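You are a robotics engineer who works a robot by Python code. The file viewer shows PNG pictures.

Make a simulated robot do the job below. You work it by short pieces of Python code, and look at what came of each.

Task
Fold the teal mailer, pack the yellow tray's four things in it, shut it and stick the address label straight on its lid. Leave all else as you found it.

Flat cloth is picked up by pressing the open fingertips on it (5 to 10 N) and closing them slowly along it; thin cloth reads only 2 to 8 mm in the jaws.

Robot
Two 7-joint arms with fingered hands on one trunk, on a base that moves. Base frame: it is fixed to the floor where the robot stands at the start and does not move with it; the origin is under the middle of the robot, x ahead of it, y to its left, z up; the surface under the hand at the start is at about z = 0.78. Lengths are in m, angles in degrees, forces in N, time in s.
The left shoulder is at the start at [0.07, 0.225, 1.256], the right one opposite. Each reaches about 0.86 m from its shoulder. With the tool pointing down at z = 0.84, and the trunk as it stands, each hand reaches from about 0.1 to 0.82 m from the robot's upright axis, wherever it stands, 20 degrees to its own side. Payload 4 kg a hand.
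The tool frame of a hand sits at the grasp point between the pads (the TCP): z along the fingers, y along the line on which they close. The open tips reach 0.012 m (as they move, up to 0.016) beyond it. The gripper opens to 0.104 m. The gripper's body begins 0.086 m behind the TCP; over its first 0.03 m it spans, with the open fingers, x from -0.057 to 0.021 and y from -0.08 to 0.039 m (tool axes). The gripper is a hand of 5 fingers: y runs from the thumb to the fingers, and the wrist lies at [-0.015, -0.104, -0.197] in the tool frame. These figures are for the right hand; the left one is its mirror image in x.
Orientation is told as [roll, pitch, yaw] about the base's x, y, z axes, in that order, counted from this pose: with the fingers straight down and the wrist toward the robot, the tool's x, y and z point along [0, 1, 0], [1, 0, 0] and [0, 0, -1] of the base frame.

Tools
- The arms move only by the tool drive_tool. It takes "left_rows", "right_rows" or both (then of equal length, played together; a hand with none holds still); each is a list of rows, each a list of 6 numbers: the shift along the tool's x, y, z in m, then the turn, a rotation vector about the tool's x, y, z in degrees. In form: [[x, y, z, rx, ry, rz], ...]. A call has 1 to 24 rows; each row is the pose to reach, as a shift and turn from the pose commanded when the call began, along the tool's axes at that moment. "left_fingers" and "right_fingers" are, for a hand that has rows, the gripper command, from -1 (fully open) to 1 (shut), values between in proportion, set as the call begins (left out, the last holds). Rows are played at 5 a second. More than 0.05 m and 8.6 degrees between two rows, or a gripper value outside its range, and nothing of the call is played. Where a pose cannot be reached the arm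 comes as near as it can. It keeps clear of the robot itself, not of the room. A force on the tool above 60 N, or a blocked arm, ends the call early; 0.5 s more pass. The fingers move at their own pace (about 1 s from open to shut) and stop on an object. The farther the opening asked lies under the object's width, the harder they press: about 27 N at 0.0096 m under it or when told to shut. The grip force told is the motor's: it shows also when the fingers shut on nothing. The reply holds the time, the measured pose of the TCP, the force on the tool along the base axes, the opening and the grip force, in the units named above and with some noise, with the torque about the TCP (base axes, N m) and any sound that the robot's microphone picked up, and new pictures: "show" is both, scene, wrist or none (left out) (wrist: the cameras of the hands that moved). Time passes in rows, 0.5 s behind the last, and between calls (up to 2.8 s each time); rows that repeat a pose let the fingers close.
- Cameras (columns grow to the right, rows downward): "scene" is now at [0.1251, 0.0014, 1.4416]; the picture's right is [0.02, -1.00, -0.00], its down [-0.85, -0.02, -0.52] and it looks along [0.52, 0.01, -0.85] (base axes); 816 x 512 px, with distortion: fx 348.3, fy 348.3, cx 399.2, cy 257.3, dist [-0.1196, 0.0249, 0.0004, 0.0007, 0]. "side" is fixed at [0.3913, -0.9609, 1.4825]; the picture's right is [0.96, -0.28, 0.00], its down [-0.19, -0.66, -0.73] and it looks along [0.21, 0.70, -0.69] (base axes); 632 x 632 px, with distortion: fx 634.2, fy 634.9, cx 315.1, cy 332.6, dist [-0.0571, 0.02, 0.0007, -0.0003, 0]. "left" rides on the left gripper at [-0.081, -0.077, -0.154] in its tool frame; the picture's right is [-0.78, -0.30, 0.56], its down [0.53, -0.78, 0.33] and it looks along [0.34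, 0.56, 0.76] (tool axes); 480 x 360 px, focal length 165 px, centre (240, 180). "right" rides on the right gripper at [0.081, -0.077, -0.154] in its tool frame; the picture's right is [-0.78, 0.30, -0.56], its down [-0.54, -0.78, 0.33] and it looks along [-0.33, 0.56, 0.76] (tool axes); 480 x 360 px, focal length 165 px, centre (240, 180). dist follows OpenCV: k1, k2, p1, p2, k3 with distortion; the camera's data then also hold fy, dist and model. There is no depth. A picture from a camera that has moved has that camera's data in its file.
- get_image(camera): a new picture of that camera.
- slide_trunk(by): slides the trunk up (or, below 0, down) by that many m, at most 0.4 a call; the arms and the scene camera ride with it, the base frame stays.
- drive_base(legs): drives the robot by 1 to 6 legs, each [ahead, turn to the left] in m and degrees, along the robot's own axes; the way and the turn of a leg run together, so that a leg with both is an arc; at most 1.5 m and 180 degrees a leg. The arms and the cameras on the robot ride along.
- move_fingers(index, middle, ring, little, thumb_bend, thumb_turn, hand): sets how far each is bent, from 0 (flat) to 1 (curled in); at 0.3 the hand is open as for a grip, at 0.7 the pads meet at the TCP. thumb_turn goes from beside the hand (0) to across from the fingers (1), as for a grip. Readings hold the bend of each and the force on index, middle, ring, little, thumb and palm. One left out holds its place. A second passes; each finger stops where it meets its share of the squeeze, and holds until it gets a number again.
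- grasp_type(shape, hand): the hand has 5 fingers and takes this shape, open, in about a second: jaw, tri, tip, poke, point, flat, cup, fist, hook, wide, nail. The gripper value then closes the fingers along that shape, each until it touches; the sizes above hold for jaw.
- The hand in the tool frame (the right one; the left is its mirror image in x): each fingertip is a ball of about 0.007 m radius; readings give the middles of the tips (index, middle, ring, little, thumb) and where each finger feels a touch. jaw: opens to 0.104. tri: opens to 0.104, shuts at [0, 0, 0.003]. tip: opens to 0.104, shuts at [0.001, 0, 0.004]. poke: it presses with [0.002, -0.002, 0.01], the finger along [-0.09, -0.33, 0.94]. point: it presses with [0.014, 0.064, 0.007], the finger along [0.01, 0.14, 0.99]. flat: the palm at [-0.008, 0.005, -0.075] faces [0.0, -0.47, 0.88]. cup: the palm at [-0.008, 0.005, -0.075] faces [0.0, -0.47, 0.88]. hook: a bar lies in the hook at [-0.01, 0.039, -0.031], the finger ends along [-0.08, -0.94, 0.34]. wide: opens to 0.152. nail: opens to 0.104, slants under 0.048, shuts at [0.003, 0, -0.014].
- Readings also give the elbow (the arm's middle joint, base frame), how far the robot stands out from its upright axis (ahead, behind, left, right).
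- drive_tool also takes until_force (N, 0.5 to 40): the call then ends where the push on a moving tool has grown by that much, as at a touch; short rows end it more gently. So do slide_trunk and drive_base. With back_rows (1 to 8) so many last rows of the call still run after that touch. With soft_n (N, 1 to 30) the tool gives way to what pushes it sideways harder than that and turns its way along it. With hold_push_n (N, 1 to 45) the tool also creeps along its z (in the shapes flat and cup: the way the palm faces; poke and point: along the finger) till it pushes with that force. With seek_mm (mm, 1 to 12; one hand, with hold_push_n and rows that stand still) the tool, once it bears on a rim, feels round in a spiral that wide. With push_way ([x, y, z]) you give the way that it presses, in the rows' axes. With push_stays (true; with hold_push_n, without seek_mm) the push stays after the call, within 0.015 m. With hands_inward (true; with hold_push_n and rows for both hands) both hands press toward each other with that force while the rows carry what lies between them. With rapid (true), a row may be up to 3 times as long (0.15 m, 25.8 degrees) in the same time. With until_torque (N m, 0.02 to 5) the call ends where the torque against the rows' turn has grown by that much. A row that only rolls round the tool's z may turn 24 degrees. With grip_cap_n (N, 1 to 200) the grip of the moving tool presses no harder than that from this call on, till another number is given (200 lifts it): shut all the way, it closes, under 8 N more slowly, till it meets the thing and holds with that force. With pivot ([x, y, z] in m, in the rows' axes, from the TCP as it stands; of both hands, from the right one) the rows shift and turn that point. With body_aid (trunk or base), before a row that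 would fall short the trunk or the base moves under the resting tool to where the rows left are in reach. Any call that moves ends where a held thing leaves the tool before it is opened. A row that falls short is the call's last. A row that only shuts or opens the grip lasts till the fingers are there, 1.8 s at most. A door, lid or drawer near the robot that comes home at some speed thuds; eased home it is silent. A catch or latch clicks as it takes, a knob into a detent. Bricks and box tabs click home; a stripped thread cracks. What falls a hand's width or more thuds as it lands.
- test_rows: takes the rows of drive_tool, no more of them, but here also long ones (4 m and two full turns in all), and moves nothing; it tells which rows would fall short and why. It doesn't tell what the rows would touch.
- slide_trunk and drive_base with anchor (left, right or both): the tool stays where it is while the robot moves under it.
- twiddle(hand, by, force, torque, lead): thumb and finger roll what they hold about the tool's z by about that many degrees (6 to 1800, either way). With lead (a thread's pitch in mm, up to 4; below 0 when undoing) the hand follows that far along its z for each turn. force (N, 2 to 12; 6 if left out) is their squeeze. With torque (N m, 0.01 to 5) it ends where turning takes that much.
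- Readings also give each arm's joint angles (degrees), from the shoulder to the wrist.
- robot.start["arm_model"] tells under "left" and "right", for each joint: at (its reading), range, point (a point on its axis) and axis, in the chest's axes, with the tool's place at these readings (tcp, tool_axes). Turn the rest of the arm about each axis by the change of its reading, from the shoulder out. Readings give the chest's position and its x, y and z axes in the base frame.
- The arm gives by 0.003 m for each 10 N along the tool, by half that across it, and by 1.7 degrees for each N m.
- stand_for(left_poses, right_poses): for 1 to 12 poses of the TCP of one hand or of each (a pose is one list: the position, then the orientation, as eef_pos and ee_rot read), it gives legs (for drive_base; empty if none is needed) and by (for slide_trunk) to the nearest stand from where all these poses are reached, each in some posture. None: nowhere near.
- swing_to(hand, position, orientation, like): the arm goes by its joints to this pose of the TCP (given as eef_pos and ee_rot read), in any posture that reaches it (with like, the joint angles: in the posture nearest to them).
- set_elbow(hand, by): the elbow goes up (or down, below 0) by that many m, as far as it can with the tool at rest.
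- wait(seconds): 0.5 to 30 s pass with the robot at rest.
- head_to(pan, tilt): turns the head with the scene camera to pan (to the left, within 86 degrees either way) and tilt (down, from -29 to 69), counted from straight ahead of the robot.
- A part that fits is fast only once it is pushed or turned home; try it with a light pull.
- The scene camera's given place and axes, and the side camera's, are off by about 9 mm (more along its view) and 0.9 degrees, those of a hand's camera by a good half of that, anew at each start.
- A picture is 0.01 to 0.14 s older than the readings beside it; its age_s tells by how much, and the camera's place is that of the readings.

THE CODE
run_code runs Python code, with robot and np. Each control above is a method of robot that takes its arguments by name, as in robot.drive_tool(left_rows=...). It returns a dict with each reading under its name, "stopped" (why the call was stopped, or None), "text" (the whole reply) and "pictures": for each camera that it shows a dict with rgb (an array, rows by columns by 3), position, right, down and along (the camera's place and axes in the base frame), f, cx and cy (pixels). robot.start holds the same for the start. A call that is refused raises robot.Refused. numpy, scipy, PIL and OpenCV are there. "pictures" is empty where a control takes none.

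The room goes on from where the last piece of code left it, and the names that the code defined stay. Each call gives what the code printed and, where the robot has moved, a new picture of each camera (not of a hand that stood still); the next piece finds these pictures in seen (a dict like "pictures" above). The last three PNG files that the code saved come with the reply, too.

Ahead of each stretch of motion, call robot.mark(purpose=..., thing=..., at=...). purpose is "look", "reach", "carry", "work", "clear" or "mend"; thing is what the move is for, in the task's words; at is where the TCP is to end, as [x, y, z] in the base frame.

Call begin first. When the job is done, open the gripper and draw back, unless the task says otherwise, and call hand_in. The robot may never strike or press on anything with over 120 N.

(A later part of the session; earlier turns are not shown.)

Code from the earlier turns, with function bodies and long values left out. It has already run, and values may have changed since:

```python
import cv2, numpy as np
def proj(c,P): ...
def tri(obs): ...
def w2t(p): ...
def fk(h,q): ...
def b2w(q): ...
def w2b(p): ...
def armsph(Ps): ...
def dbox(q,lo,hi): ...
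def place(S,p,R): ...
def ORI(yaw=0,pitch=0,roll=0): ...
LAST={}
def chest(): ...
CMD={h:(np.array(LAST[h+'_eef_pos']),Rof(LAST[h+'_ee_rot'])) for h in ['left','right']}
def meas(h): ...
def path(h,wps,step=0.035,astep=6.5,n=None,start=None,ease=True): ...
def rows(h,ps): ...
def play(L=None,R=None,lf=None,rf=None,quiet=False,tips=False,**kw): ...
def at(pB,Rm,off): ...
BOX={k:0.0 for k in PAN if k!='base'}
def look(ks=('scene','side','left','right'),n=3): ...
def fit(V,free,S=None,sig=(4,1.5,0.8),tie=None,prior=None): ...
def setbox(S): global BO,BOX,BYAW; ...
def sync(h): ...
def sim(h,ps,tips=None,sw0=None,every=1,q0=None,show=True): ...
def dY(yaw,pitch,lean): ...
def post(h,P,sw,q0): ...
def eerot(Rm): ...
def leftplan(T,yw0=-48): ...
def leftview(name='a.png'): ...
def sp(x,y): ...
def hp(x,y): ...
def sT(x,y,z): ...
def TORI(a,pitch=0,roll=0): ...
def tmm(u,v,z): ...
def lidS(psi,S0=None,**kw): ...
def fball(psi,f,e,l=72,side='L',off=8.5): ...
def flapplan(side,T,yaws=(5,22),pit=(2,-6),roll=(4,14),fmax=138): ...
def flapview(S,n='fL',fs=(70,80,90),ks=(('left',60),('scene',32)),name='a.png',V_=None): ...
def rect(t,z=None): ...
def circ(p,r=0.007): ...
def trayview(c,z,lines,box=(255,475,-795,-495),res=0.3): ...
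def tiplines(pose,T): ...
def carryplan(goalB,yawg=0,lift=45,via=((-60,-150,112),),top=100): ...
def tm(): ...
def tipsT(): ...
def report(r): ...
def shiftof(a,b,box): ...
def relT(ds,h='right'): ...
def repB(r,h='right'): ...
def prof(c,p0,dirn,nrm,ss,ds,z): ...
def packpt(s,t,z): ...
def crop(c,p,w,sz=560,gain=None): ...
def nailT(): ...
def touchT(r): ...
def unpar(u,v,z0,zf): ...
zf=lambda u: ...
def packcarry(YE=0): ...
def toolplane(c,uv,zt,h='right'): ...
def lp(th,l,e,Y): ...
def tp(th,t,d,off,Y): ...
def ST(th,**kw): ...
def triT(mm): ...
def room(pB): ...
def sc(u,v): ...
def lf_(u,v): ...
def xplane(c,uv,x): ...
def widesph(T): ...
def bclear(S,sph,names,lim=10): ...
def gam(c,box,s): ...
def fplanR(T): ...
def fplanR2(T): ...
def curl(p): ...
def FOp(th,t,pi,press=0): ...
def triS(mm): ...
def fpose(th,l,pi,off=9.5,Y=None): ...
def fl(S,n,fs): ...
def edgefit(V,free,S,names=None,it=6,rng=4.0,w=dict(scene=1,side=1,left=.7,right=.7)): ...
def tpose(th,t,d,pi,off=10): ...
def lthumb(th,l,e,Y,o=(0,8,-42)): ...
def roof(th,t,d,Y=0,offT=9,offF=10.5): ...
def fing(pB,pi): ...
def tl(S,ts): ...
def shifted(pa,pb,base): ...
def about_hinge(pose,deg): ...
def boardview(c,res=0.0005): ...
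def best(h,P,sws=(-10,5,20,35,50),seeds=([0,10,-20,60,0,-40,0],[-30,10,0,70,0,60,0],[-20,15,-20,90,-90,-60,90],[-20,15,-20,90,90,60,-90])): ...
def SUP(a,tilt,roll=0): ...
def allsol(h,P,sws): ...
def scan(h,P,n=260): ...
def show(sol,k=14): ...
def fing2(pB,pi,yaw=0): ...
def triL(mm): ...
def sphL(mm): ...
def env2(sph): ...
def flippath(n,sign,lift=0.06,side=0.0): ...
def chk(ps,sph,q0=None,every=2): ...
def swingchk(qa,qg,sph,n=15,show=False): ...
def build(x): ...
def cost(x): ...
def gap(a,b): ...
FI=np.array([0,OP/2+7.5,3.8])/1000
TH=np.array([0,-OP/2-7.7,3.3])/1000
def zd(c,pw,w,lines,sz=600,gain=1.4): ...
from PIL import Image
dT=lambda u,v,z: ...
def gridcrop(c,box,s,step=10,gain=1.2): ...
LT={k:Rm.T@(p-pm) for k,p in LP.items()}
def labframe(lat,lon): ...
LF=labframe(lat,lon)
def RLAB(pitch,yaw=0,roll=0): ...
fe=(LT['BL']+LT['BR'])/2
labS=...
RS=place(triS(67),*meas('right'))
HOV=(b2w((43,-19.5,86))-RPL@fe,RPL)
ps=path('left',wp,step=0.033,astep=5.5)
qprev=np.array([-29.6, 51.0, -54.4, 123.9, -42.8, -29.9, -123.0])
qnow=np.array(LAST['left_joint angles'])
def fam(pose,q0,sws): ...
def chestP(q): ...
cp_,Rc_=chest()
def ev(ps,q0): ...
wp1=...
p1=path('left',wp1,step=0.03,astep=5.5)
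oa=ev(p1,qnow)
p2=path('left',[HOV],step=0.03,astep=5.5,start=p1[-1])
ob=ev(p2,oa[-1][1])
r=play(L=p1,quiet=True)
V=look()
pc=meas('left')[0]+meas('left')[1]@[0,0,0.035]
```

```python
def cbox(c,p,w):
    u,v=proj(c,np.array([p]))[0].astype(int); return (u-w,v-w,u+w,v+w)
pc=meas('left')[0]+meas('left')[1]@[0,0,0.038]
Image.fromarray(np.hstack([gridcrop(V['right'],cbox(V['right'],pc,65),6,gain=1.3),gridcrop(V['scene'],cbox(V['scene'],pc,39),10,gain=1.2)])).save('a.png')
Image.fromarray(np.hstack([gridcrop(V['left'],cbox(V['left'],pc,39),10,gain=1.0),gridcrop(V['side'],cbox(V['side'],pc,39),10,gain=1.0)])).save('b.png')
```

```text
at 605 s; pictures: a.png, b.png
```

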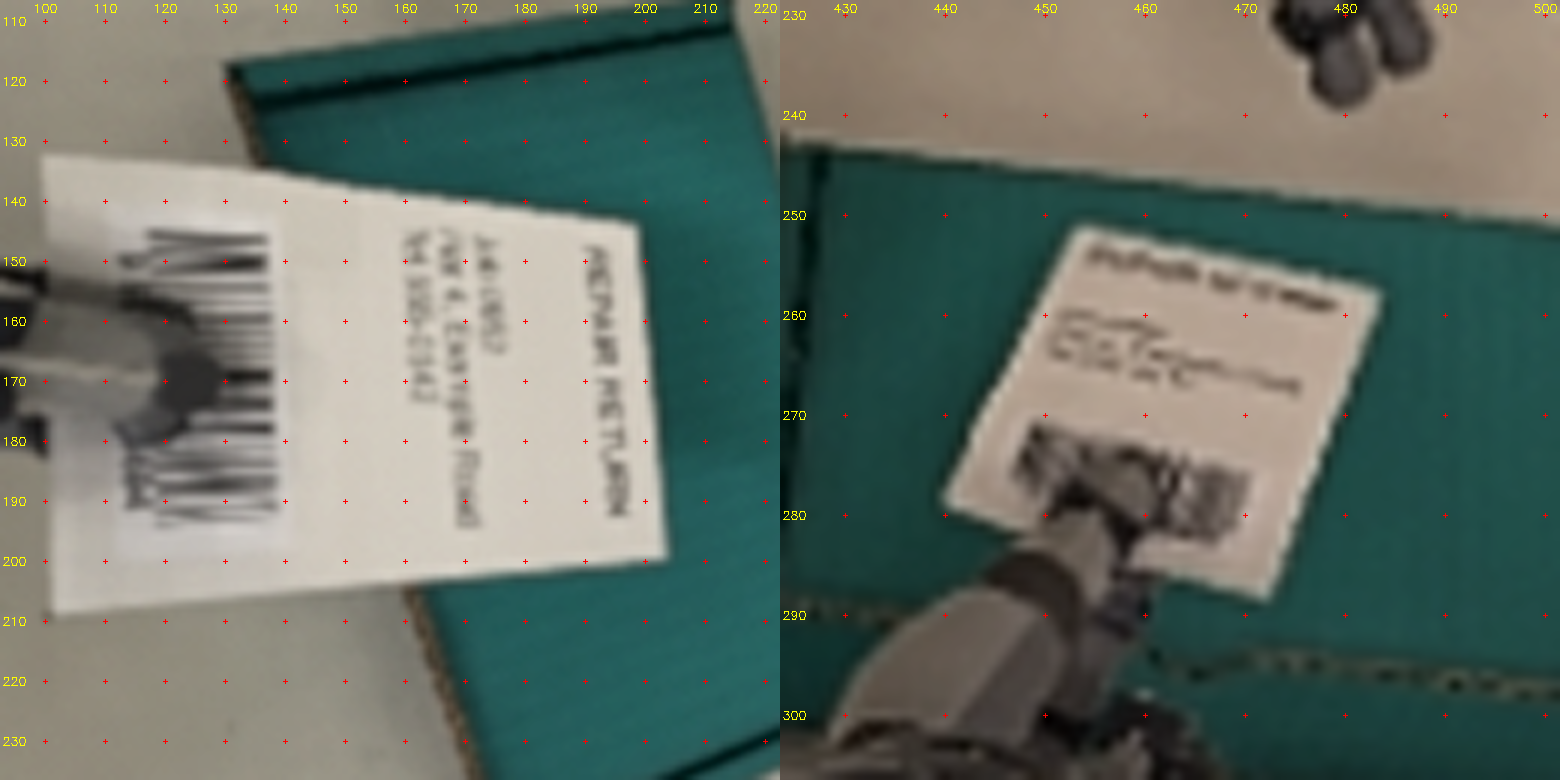

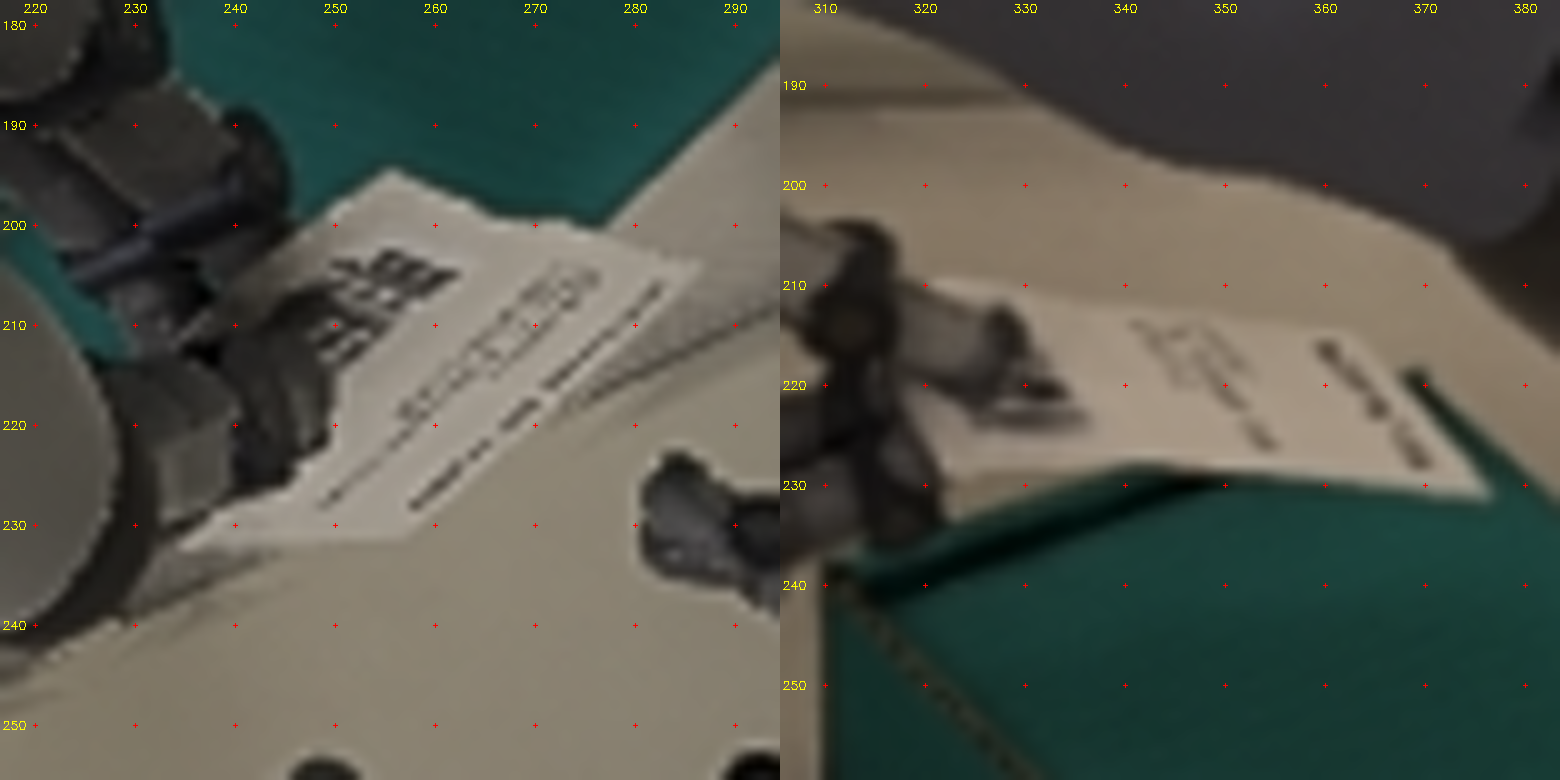

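```python
obs={'BL':[('right',(198.8,144.0)),('scene',(453.3,250.7)),('left',(287.3,203.6)),('side',(362.3,214.5))],
'BR':[('right',(203.8,199.7)),('scene',(483.9,257.4)),('left',(257.3,231.3)),('side',(377.0,231.3))],
'FR':[('right',(101.5,208.8)),('scene',(472.4,288.7))],
'FL':[('right',(99.6,132.2)),('scene',(439.3,278.9)),('left',(255.6,194.3))]}
def trilab(obs):
    LP={}; pm,Rm=meas('left')
    for k,o_ in obs.items():
        p,e=tri([(V[c],uv) for c,uv in o_]); LP[k]=p; print(k,'B',np.round(w2b(p),1),np.array(e).tolist(),'tool',np.round(Rm.T@(p-pm)*1000,1))
    return LP,{k:Rm.T@(p-pm) for k,p in LP.items()}
LP,LT2=trilab(obs)
print({k:np.round(v*1000,1) for k,v in LT.items()})
S2=fit(V,['x','y','yaw'],dict(BOX),sig=(3,1.5,0.8)); print(S2 if not isinstance(S2,dict) else {k:round(S2[k],1) for k in ('x','y','yaw')})
Lq=np.array([b2w(p) for p in ((-64,-104,65),(64,-104,65),(64,104,65),(-64,104,65),(-64,-104,65))])
Image.fromarray(np.vstack([zd(V['right'],b2w((0,0,65)),90,[(Lq,(255,0,0))]),zd(V['scene'],b2w((0,0,65)),60,[(Lq,(255,0,0))])])).save('a.png')
```

```text
BL B [  3.2  35.8 128.7] [[-2.1, -0.1], [0.1, 0.4], [1.5, 0.5], [1.2, 0.4]] tool [-38.5   9.   77.4]
BR B [-12.3 -27.9 139.3] [[-1.4, -0.4], [0.4, 0.2], [0.7, 0.1], [0.7, 0.0]] tool [26.5 -3.1 84.9]
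FR B [-96.3  -2.8 155.5] [[-0.1, -0.7], [0.3, 0.1]] tool [34.8 -3.8 -3.9]
FL B [-79.9  60.8 150. ] [[-1.1, 0.0], [0.6, 0.3], [1.4, -0.5]] tool [-30.4   3.  -11.5]
{'BL': array([-41.6,   8.1,  77.2]), 'BR': array([24.7,  1.4, 84.8]), 'FR': array([31.8, -1.1, -4.8]), 'FL': array([-31. ,   2.8, -12.7]), 'KL': array([-33.2,   1.1,  10.4])}
fit {'x': 723.4, 'y': -161.8, 'yaw': 12.6} sd [0.2 0.3 0.2] rms 0.148
{'x': 723.4, 'y': -161.8, 'yaw': 12.6}
at 605 s; pictures: a.png
```

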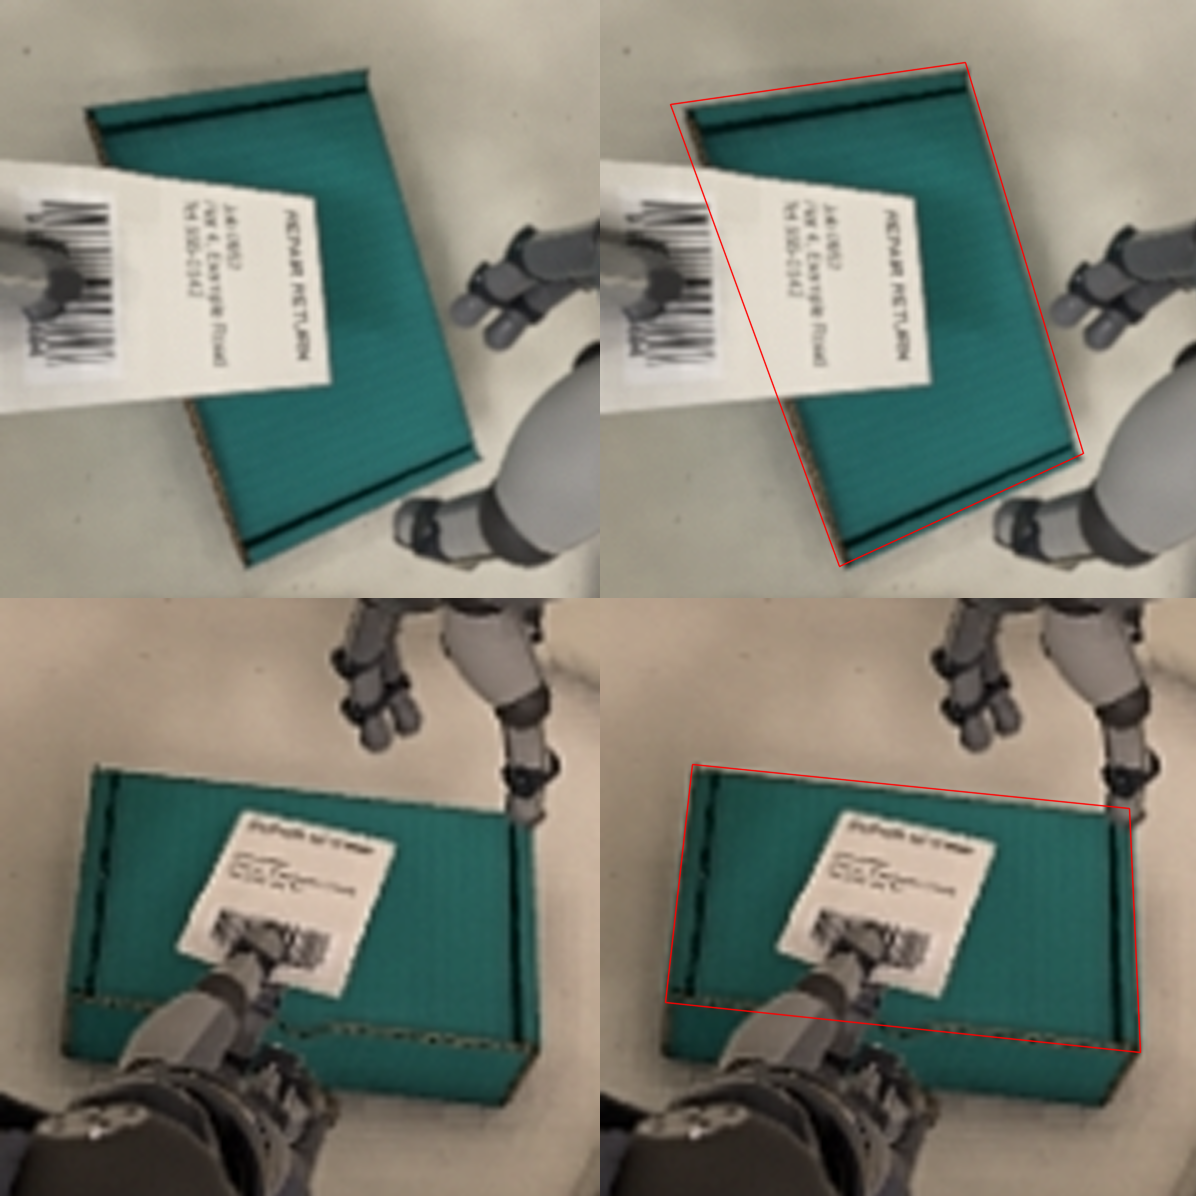

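```python
setbox(dict(BOX,x=723.3,y=-161.5,yaw=12.75))
def setlab(L_):
    global LT,LF,fe,labS
    LT=dict(L_)
    lat=(LT['BL']-LT['BR'])+(LT['FL']-LT['FR']); lat/=np.linalg.norm(lat)
    lon=(LT['BL']+LT['BR']-LT['FL']-LT['FR']); lon/=np.linalg.norm(lon)
    LF=labframe(lat,lon); fe=(LT['BL']+LT['BR'])/2
    labS=np.array([[*(LT['FL']*(1-a)*(1-b)+LT['FR']*(1-a)*b+LT['BL']*a*(1-b)+LT['BR']*a*b),0.002] for a in np.linspace(0,1,6) for b in np.linspace(0,1,5)])
setlab(LT2)
def showlab(P): print({k:np.round(w2b(P[0]+P[1]@v),1).tolist() for k,v in LT.items()},'TCP',np.round(w2b(P[0]),1))
def lidclear(P,S=None):
    q=place(sphL(3) if S is None else S,*P); b=w2b(q[:,:3])/1000; d=dbox(b,[-.063,-.104,0],[.063,.104,.064])-q[:,3]; i=np.argmin(d); return round(d[i]*1000,1),np.round(b[i]*1000).tolist()
for pit in (18,21,24,27):
    R_=RLAB(pit,0,0); P=(b2w((45,-19.5,65.5))-R_@fe,R_); print(pit,lidclear(P)); showlab(P)
RPL=RLAB(24,0,0); HOV=(b2w((45,-19.5,80))-RPL@fe,RPL)
p2=path('left',[HOV],step=0.025,astep=4.5); ob=ev(p2,LAST['left_joint angles'])
PLC=(b2w((45,-19.5,65.5))-RLAB(20)@fe,RLAB(20))
p3=path('left',[PLC],step=0.01,start=HOV); oc=ev(p3,ob[-1][1])
print([gap(place(labS,*p),RS) for p in p2])
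```

```text
18 (np.float64(-2.0), [-64.0, -20.0, 71.0])
{'BL': [44.4, 13.7, 64.3], 'BR': [45.6, -52.7, 66.7], 'FR': [-39.9, -51.6, 91.7], 'FL': [-39.8, 14.3, 94.4]} TCP [-32.4 -17.3  90.8]
21 (np.float64(3.6), [-64.0, -20.0, 76.0])
{'BL': [44.3, 13.7, 64.4], 'BR': [45.7, -52.7, 66.6], 'FR': [-38.4, -51.6, 96.1], 'FL': [-38.2, 14.3, 98.8]} TCP [-30.9 -17.3  94.8]
24 (np.float64(9.2), [-63.0, -20.0, 82.0])
{'BL': [44.3, 13.7, 64.4], 'BR': [45.7, -52.7, 66.6], 'FR': [-36.7, -51.6, 100.4], 'FL': [-36.3, 14.3, 103.1]} TCP [-29.3 -17.3  98.7]
27 (np.float64(14.9), [-62.0, -20.0, 88.0])
{'BL': [44.2, 13.7, 64.4], 'BR': [45.8, -52.7, 66.6], 'FR': [-34.8, -51.6, 104.7], 'FL': [-34.3, 14.3, 107.4]} TCP [-27.5 -17.3 102.6]
0 [ 315 -338  925] e0.000 [28, 11, -78, 102, -5, -72, -123] sw 39 wall 106 board 107 torso 58 hand ('box', 54) label ('box', 51)
1 [ 326 -341  919] e0.000 [28, 8, -78, 97, -4, -74, -123] sw 38 wall 121 board 91 torso 48 hand ('box', 47) label ('box', 43)
2 [ 339 -345  912] e0.000 [29, 4, -77, 92, -2, -77, -122] sw 37 wall 138 board 75 torso 36 hand ('box', 39) label ('box', 33)
3 [ 352 -348  904] e0.000 [30, -1, -76, 86, -1, -78, -122] sw 36 wall 157 board 63 torso 24 hand ('box', 31) label ('box', 24)
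4 [ 364 -351  898] e0.000 [31, -5, -75, 81, -1, -80, -122] sw 35 wall 173 board 56 torso 14 hand ('box', 25) label ('box', 16)
5 [ 373 -354  893] e0.000 [32, -8, -74, 75, 0, -80, -121] sw 34 wall 187 board 54 torso 5 hand ('box', 20) label ('box', 9)
0 [ 373 -354  887] e0.000 [31, -8, -75, 75, -2, -79, -120] sw 34 wall 188 board 49 torso 5 hand ('box', 13) label ('box', 5)
1 [ 372 -355  879] e0.000 [31, -8, -76, 73, -4, -77, -119] sw 34 wall 189 board 44 torso 5 hand ('box', 5) label ('box', 0)
2 [ 371 -355  873] e0.000 [30, -8, -77, 73, -5, -75, -118] sw 35 wall 191 board 42 torso 5 hand ('box', -1) label ('box', -4)
[40, 31, 27, 29, 35, 37]
at 605 s; pictures: none, as the robot has not moved
```

```python
PLC=(b2w((45,-19.5,64.5))-RLAB(24)@fe,RLAB(24))
LS=place(sphL(3),*PLC); LB=place(np.array([[*(LT['FL']*(1-a)*(1-b)+LT['FR']*(1-a)*b+LT['BL']*a*(1-b)+LT['BR']*a*b),0.002] for a in np.linspace(0,1,16) for b in np.linspace(0,1,12)]),*PLC)
qL=oc[0][1]; LA=armsph(fk('left',qL)[2]@Rc_.T+cp_); camL=np.array([[*(PLC[0]+PLC[1]@[-0.081,-0.077,-0.154]),0.03]])
print(FI,TH)
res=[]
for op in (4,24,45,67):
  for yaw in (25,40,55,70):
    for pit in (22,30,38):
        R_=ORI(yaw,pit,0); y=op/2+7.5
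        idx=np.array([0.009,y/1000,0.004]); P=at((33,-17,65.3+5.5+9.5),R_,idx)
        S=place(triS(op),*P); d=np.linalg.norm(S[:,:3]-(P[0]+R_@np.array([0,y/1000,0.004])),axis=1)
        pp=path('right',[P],step=0.03); o=sim('right',pp,triT(op),show=False)[-1]
        print(op,yaw,pit,'e%.3f'%o[0],np.round(o[1]).astype(int).tolist(),'sw%d'%o[2],min(o[3].items(),key=lambda x:x[1]),min(o[4].items(),key=lambda x:x[1]),'label',gap(S[d>0.024],LB),'left',gap(S,np.vstack([LS,LA,camL])))
```

```text
[0.     0.0195 0.0038] [ 0.     -0.0197  0.0033]
4 25 22 e0.000 [54, 31, -78, 77, 54, -63, 30] sw76 ('board', 135) ('back', 121) label 11 left 29
4 25 30 e0.000 [57, 26, -78, 68, 61, -69, 24] sw76 ('board', 138) ('back', 115) label 14 left 32
4 25 38 e0.000 [59, 20, -79, 56, 66, -75, 18] sw76 ('back', 124) ('back', 110) label 15 left 34
4 40 22 e0.000 [55, 31, -79, 74, 60, -60, 11] sw77 ('board', 138) ('back', 124) label 12 left 34
4 40 30 e0.000 [58, 25, -80, 66, 64, -68, 8] sw77 ('back', 141) ('back', 120) label 15 left 36
4 40 38 e0.000 [60, 19, -81, 55, 67, -74, 4] sw77 ('back', 128) ('back', 116) label 14 left 38
4 55 22 e0.000 [56, 30, -79, 71, 66, -60, -7] sw78 ('board', 141) ('back', 131) label 14 left 39
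4 55 30 e0.000 [59, 24, -81, 64, 67, -67, -8] sw78 ('back', 140) ('back', 129) label 15 left 40
4 55 38 e0.000 [61, 18, -83, 55, 68, -74, -10] sw79 ('back', 135) ('back', 128) label 12 left 41
4 70 22 e0.000 [57, 28, -80, 68, 72, -60, -25] sw79 ('back', 136) ('back', 136) label 15 left 44
4 70 30 e0.000 [60, 23, -82, 63, 70, -67, -23] sw79 ('back', 140) ('back', 139) label 13 left 44
4 70 38 e0.000 [62, 17, -85, 56, 69, -73, -23] sw80 ('back', 144) ('back', 141) label 10 left 45
24 25 22 e0.000 [54, 33, -78, 80, 54, -63, 31] sw77 ('board', 136) ('back', 127) label 2 left 19
24 25 30 e0.000 [57, 28, -78, 71, 60, -70, 25] sw76 ('board', 140) ('back', 120) label 7 left 20
24 25 38 e0.000 [59, 22, -79, 60, 66, -76, 20] sw76 ('back', 129) ('back', 114) label 12 left 21
24 40 22 e0.000 [55, 33, -79, 77, 60, -61, 12] sw78 ('board', 140) ('back', 128) label 4 left 28
24 40 30 e0.000 [58, 27, -80, 69, 64, -68, 9] sw78 ('board', 143) ('back', 123) label 10 left 29
24 40 38 e0.000 [60, 21, -81, 59, 67, -75, 5] sw78 ('back', 131) ('back', 120) label 14 left 30
24 55 22 e0.000 [56, 32, -79, 74, 66, -60, -6] sw79 ('board', 143) ('back', 132) label 8 left 37
24 55 30 e0.000 [59, 26, -81, 67, 67, -68, -7] sw79 ('back', 141) ('back', 130) label 13 left 37
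24 55 38 e0.000 [61, 20, -83, 58, 68, -74, -9] sw79 ('back', 136) ('back', 129) label 13 left 38
24 70 22 e0.000 [57, 30, -80, 70, 72, -61, -25] sw79 ('back', 135) ('back', 135) label 11 left 45
24 70 30 e0.000 [60, 25, -82, 65, 70, -67, -23] sw80 ('back', 139) ('back', 137) label 13 left 45
24 70 38 e0.000 [62, 19, -85, 58, 69, -74, -22] sw80 ('back', 143) ('back', 140) label 11 left 45
45 25 22 e0.000 [53, 35, -78, 83, 53, -64, 32] sw77 ('board', 137) ('back', 133) label 3 left 15
45 25 30 e0.000 [56, 30, -78, 74, 60, -70, 27] sw77 ('board', 142) ('back', 126) label 11 left 15
45 25 38 e0.000 [59, 24, -79, 64, 66, -77, 21] sw77 ('back', 134) ('back', 120) label 17 left 18
45 40 22 e0.000 [55, 35, -79, 80, 59, -61, 13] sw78 ('board', 142) ('back', 131) label 8 left 28
45 40 30 e0.000 [58, 29, -80, 72, 64, -69, 10] sw78 ('board', 145) ('back', 127) label 14 left 28
45 40 38 e0.000 [60, 23, -81, 63, 67, -76, 7] sw78 ('back', 135) ('back', 123) label 16 left 29
45 55 22 e0.000 [56, 34, -79, 76, 66, -60, -6] sw79 ('board', 145) ('back', 133) label 16 left 41
45 55 30 e0.000 [59, 28, -81, 70, 67, -68, -6] sw79 ('back', 142) ('back', 132) label 16 left 41
45 55 38 e0.000 [61, 22, -83, 62, 68, -75, -7] sw79 ('back', 138) ('back', 130) label 14 left 41
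45 70 22 e0.000 [57, 32, -80, 72, 72, -61, -25] sw80 ('back', 134) ('back', 134) label 16 left 46
45 70 30 e0.000 [60, 27, -82, 68, 70, -68, -22] sw80 ('back', 138) ('back', 136) label 14 left 46
45 70 38 e0.000 [62, 21, -85, 61, 69, -74, -21] sw81 ('back', 142) ('back', 139) label 12 left 46
67 25 22 e0.000 [53, 37, -78, 86, 53, -65, 33] sw78 ('board', 139) ('back', 139) label 4 left 20
67 25 30 e0.000 [56, 32, -78, 78, 60, -71, 28] sw77 ('board', 143) ('back', 132) label 14 left 21
67 25 38 e0.000 [59, 26, -79, 68, 66, -78, 23] sw77 ('back', 139) ('back', 125) label 19 left 23
67 40 22 e0.000 [54, 37, -79, 83, 59, -62, 14] sw79 ('board', 143) ('back', 135) label 17 left 36
67 40 30 e0.000 [58, 31, -80, 76, 63, -70, 12] sw78 ('board', 147) ('back', 131) label 20 left 37
67 40 38 e0.000 [60, 25, -81, 66, 67, -77, 8] sw78 ('back', 138) ('back', 126) label 18 left 38
67 55 22 e0.000 [56, 36, -79, 79, 66, -60, -5] sw80 ('board', 147) ('back', 135) label 20 left 46
67 55 30 e0.000 [59, 30, -81, 73, 67, -69, -5] sw80 ('back', 143) ('back', 133) label 18 left 46
67 55 38 e0.000 [61, 24, -83, 65, 68, -76, -6] sw80 ('back', 139) ('back', 131) label 17 left 46
67 70 22 e0.000 [57, 34, -80, 74, 72, -61, -25] sw80 ('back', 133) ('back', 133) label 18 left 45
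67 70 30 e0.000 [60, 29, -82, 70, 70, -68, -22] sw80 ('back', 137) ('back', 135) label 17 left 46
67 70 38 e0.000 [62, 23, -85, 64, 69, -75, -21] sw81 ('back', 141) ('back', 138) label 15 left 46
at 605 s; pictures: none, as the robot has not moved
```

```python
RPL=RLAB(24,0,0); HOV=(b2w((45,-19.5,78))-RPL@fe,RPL)
p2=path('left',[HOV],step=0.022,astep=4.0); print(len(p2))
robot.mark(purpose='carry',thing='address label',at=HOV[0].tolist())
r=play(L=p2,quiet=True); print(r['stopped']); repB(r,'left'); print(LAST['left_joint angles'],np.round(w2t(np.array(LAST['left_elbow']))*1000))
V=look()
showlab(meas('left'))
pc=meas('left')[0]+meas('left')[1]@[0,0,0.038]
Image.fromarray(np.hstack([gridcrop(V['right'],cbox(V['right'],pc,65),6,gain=1.3),gridcrop(V['scene'],cbox(V['scene'],pc,39),10,gain=1.2)])).save('a.png')
Image.fromarray(np.hstack([gridcrop(V['left'],cbox(V['left'],pc,39),10,gain=1.0),gridcrop(V['side'],cbox(V['side'],pc,39),10,gain=1.0)])).save('b.png')
```

```text
6
None
t 607.1 stop None  [] 
  TCP B [-29.2 -16.9 111.6] ypr [159.4  66.8 -13.3] F [-0.74 -0.55 -0.3 ] w 0.0 grip 14.7 ff [4.8, 8.6, 0.0, 0.1, 14.2, 0.1] sw 40 ('board', 54) 
  tips B [[-26.0, -8.4, 105.1], [-27.8, -23.6, 108.4], [-24.0, -17.4, 115.3]] 
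  touch [[-8.8, 1.5, 3.0], [6.1, -1.3, 2.8], None, None, [0.2, -1.1, 3.4]]
[35.3, -7.3, -78.5, 74.9, 3.8, -79.9, -117.3] [  11. -222. 1079.]
{'BL': [44.1, 14.5, 77.2], 'BR': [46.0, -51.9, 79.5], 'FR': [-36.4, -51.2, 113.4], 'FL': [-36.5, 14.6, 116.0]} TCP [-29.2 -16.9 111.6]
at 607 s; pictures: scene, left, side, a.png, b.png
```

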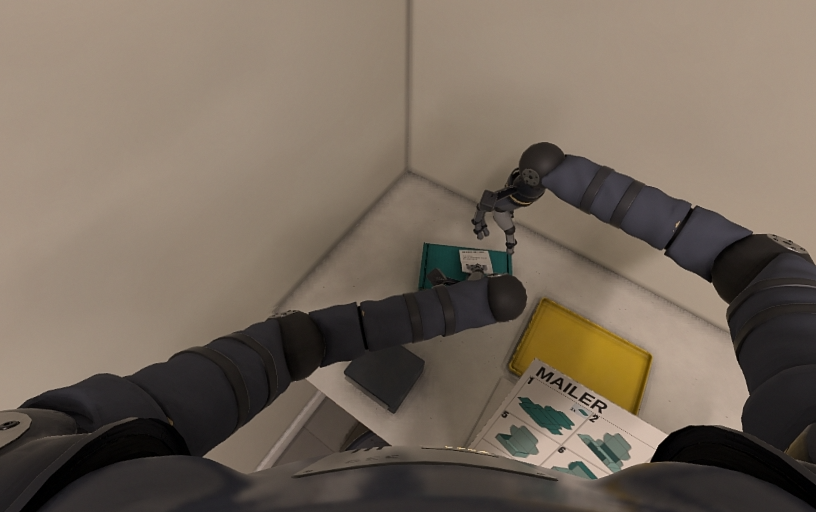

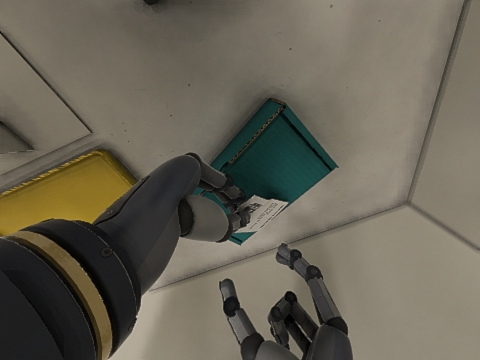

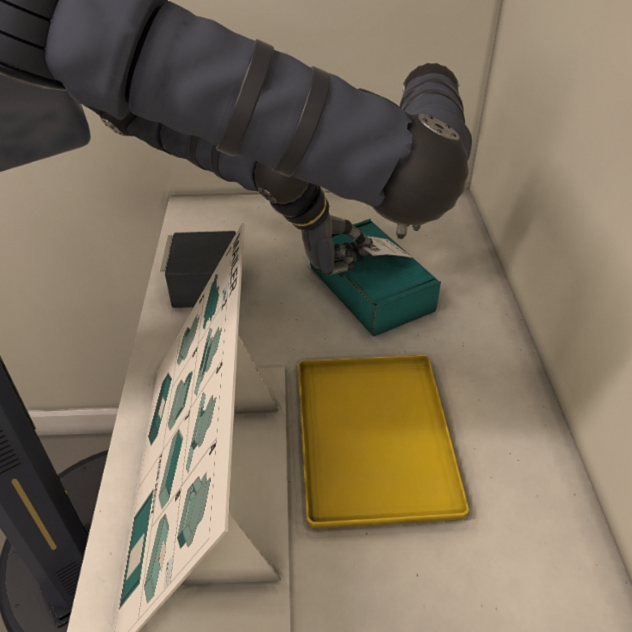

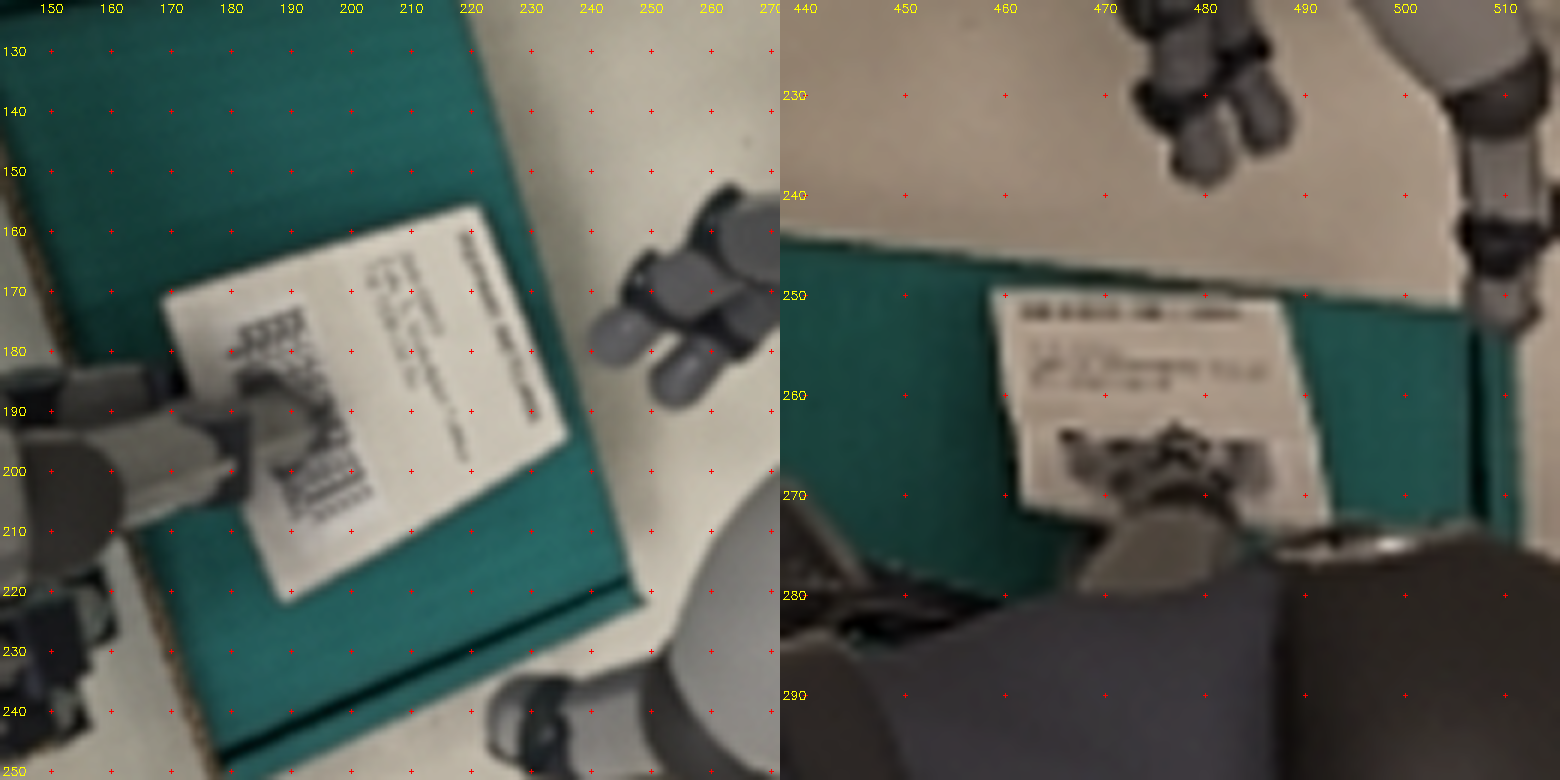

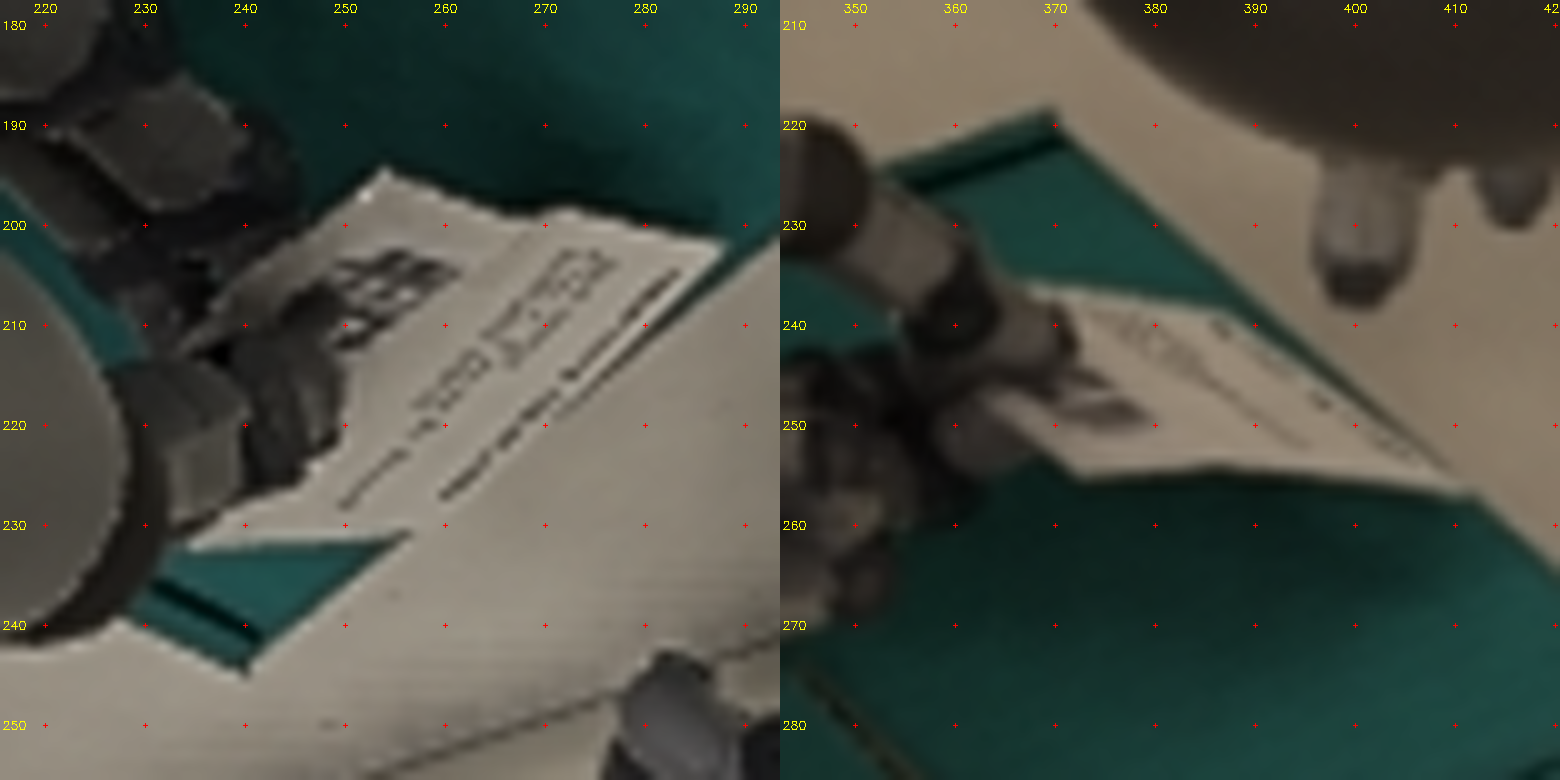

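```python
obs={'BL':[('right',(221.0,155.6)),('scene',(458.5,249.4)),('left',(288.5,201.8)),('side',(387.0,238.5))],
'BR':[('right',(236.3,194.2)),('scene',(487.5,250.5)),('left',(256.5,231.0)),('side',(411.5,257.2))],
'FR':[('right',(189.2,222.2)),('side',(372.5,255.4))],
'FL':[('right',(168.2,171.2)),('scene',(461.7,271.0)),('left',(254.0,194.3))]}
LP,LT3=trilab(obs)
```

```text
BL B [43.3 19.5 77.1] [[-1.0, -0.3], [0.4, 0.1], [1.1, 0.4], [0.3, 0.4]] tool [-43.2  10.   76.2]
BR B [ 45.9 -47.8  81.1] [[-1.8, 0.7], [0.8, 0.1], [2.3, 0.0], [0.5, 0.0]] tool [22.3 -3.9 83.8]
FR B [-34.5 -51.8 116.9] [[-1.2, -0.2], [1.0, -0.1]] tool [34.7 -7.8 -3.4]
FL B [-37.1  14.6 116.2] [[-0.2, -0.1], [0.3, 0.2], [0.7, -0.1]] tool [-30.3   3.  -12.2]
at 607 s; pictures: none, as the robot has not moved
```

```python
setlab(LT3)
RPL=RLAB(23,0,0.8); PLC=(b2w((45,-19.5,64.3))-RPL@fe,RPL); showlab(PLC); print(lidclear(PLC))
RPIN=ORI(48,22,0); IDX=np.array([0.0093,0.0406,0.0041]); MID=np.array([-0.009,0.0399,0.0043])
PIN0=at((28,-14,65.3+8+9.5+9),RPIN,IDX); print('mid',w2b(PIN0[0]+RPIN@MID),'TCP',w2b(PIN0[0]))
sync('right') if np.linalg.norm(CMD['right'][0]-meas('right')[0])>0.002 else None
pL=path('left',[(PLC[0]+[0,0,0.006],RPL),PLC],n=5); pR=path('right',[PIN0],n=6)
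_=ev(pL,LAST['left_joint angles']); _=sim('right',pR,triT(67))
print([ (gap(place(labS,*a),place(triS(67),*b)),gap(place(sphL(3),*a),place(triS(67),*b))) for a,b in zip(pL+[pL[-1]],pR)])
robot.mark(purpose='carry',thing='address label',at=PLC[0].tolist())
r=play(L=pL,R=pR,quiet=True); print(r['stopped']); repB(r,'left'); repB(r,'right')
V=look()
showlab(meas('left'))
pc=meas('left')[0]+meas('left')[1]@[0,0,0.038]
Image.fromarray(np.hstack([gridcrop(V['right'],cbox(V['right'],pc,65),6,gain=1.3),gridcrop(V['scene'],cbox(V['scene'],pc,39),10,gain=1.2)])).save('a.png')
Image.fromarray(np.hstack([gridcrop(V['left'],cbox(V['left'],pc,39),10,gain=1.0),gridcrop(V['side'],cbox(V['side'],pc,39),10,gain=1.0)])).save('b.png')
```

```text
{'BL': [45.7, 14.2, 63.7], 'BR': [44.3, -53.2, 64.9], 'FR': [-37.4, -54.0, 98.0], 'FL': [-36.2, 12.4, 100.0]} TCP [-30.  -19.2  94.3]
(np.float64(3.7), [-63.0, -19.0, 76.0])
mid [ 41.11513319 -26.78308981  91.87678784] TCP [ 10.75042785 -47.05622262 110.8104815 ]
0 [ 373 -355  890] e0.000 [35, -7, -79, 75, 4, -80, -118] sw 40 wall 175 board 52 torso 9 hand ('box', 17) label ('box', 7)
1 [ 374 -356  888] e0.000 [35, -7, -80, 74, 3, -79, -118] sw 41 wall 176 board 50 torso 9 hand ('box', 14) label ('box', 6)
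2 [ 374 -356  884] e0.000 [35, -7, -81, 74, 2, -78, -118] sw 41 wall 176 board 47 torso 9 hand ('box', 10) label ('box', 3)
3 [ 374 -356  879] e0.000 [35, -7, -81, 73, 2, -78, -118] sw 42 wall 176 board 46 torso 9 hand ('box', 5) label ('box', 0)
4 [ 374 -356  874] e0.000 [35, -7, -81, 72, 2, -77, -118] sw 42 wall 178 board 46 torso 8 hand ('box', 0) label ('box', -5)
   0 [ 23. -50. 145.] e0.000 q [58, 38, -77, 85, 63, -66, 13] sw78 arm ('back', 152) hand ('back', 123)
   1 [ 21. -50. 139.] e0.000 q [58, 38, -77, 85, 63, -66, 11] sw78 arm ('back', 154) hand ('back', 126)
   2 [ 18. -49. 131.] e0.000 q [57, 38, -78, 85, 63, -65, 10] sw79 arm ('board', 154) hand ('back', 130)
   3 [ 15. -48. 123.] e0.000 q [57, 37, -78, 84, 63, -64, 8] sw79 arm ('board', 151) hand ('back', 134)
   4 [ 13. -48. 116.] e0.000 q [56, 37, -79, 84, 63, -63, 7] sw79 arm ('board', 150) hand ('back', 137)
   5 [ 11. -47. 111.] e0.000 q [56, 37, -79, 83, 63, -62, 6] sw79 arm ('board', 148) hand ('back', 140)
[(34, 53), (29, 50), (24, 47), (19, 43), (17, 40), (12, 39)]
None
t 608.7 stop None  [] 
  TCP B [-28.7 -19.   96.4] ypr [150.   67.7 -20.6] F [ 0.51 -0.01 -0.9 ] w 0.0 grip 14.2 ff [5.1, 8.1, 0.0, 0.1, 13.4, 0.0] sw 50 ('board', 46) 
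  tips B [[-25.0, -9.7, 90.6], [-27.1, -29.9, 91.6], [-24.4, -21.3, 101.6]] 
  touch [[-8.1, 1.3, 3.0], [10.1, -2.1, 3.3], None, None, [1.7, -1.5, 2.3]]
t 608.7 stop None  [] 
  TCP B [  8.3 -47.4 110.4] ypr [48.  22.7  0.4] F [-0.08  0.12 -0.3 ] w 0.0667 grip 0.1 ff [0.1, 0.0, 0.0, 0.0, 0.1, 0.0] sw 79 ('board', 147) 
  tips B [[25.5, -14.5, 91.0], [38.5, -27.3, 91.0], [-18.0, -76.6, 123.8]] 
  touch []
{'BL': [46.6, 15.1, 65.9], 'BR': [46.0, -52.3, 67.3], 'FR': [-35.8, -53.9, 100.2], 'FL': [-35.3, 12.6, 102.0]} TCP [-28.7 -19.   96.4]
at 609 s; pictures: scene, right, left, side, a.png, b.png
```

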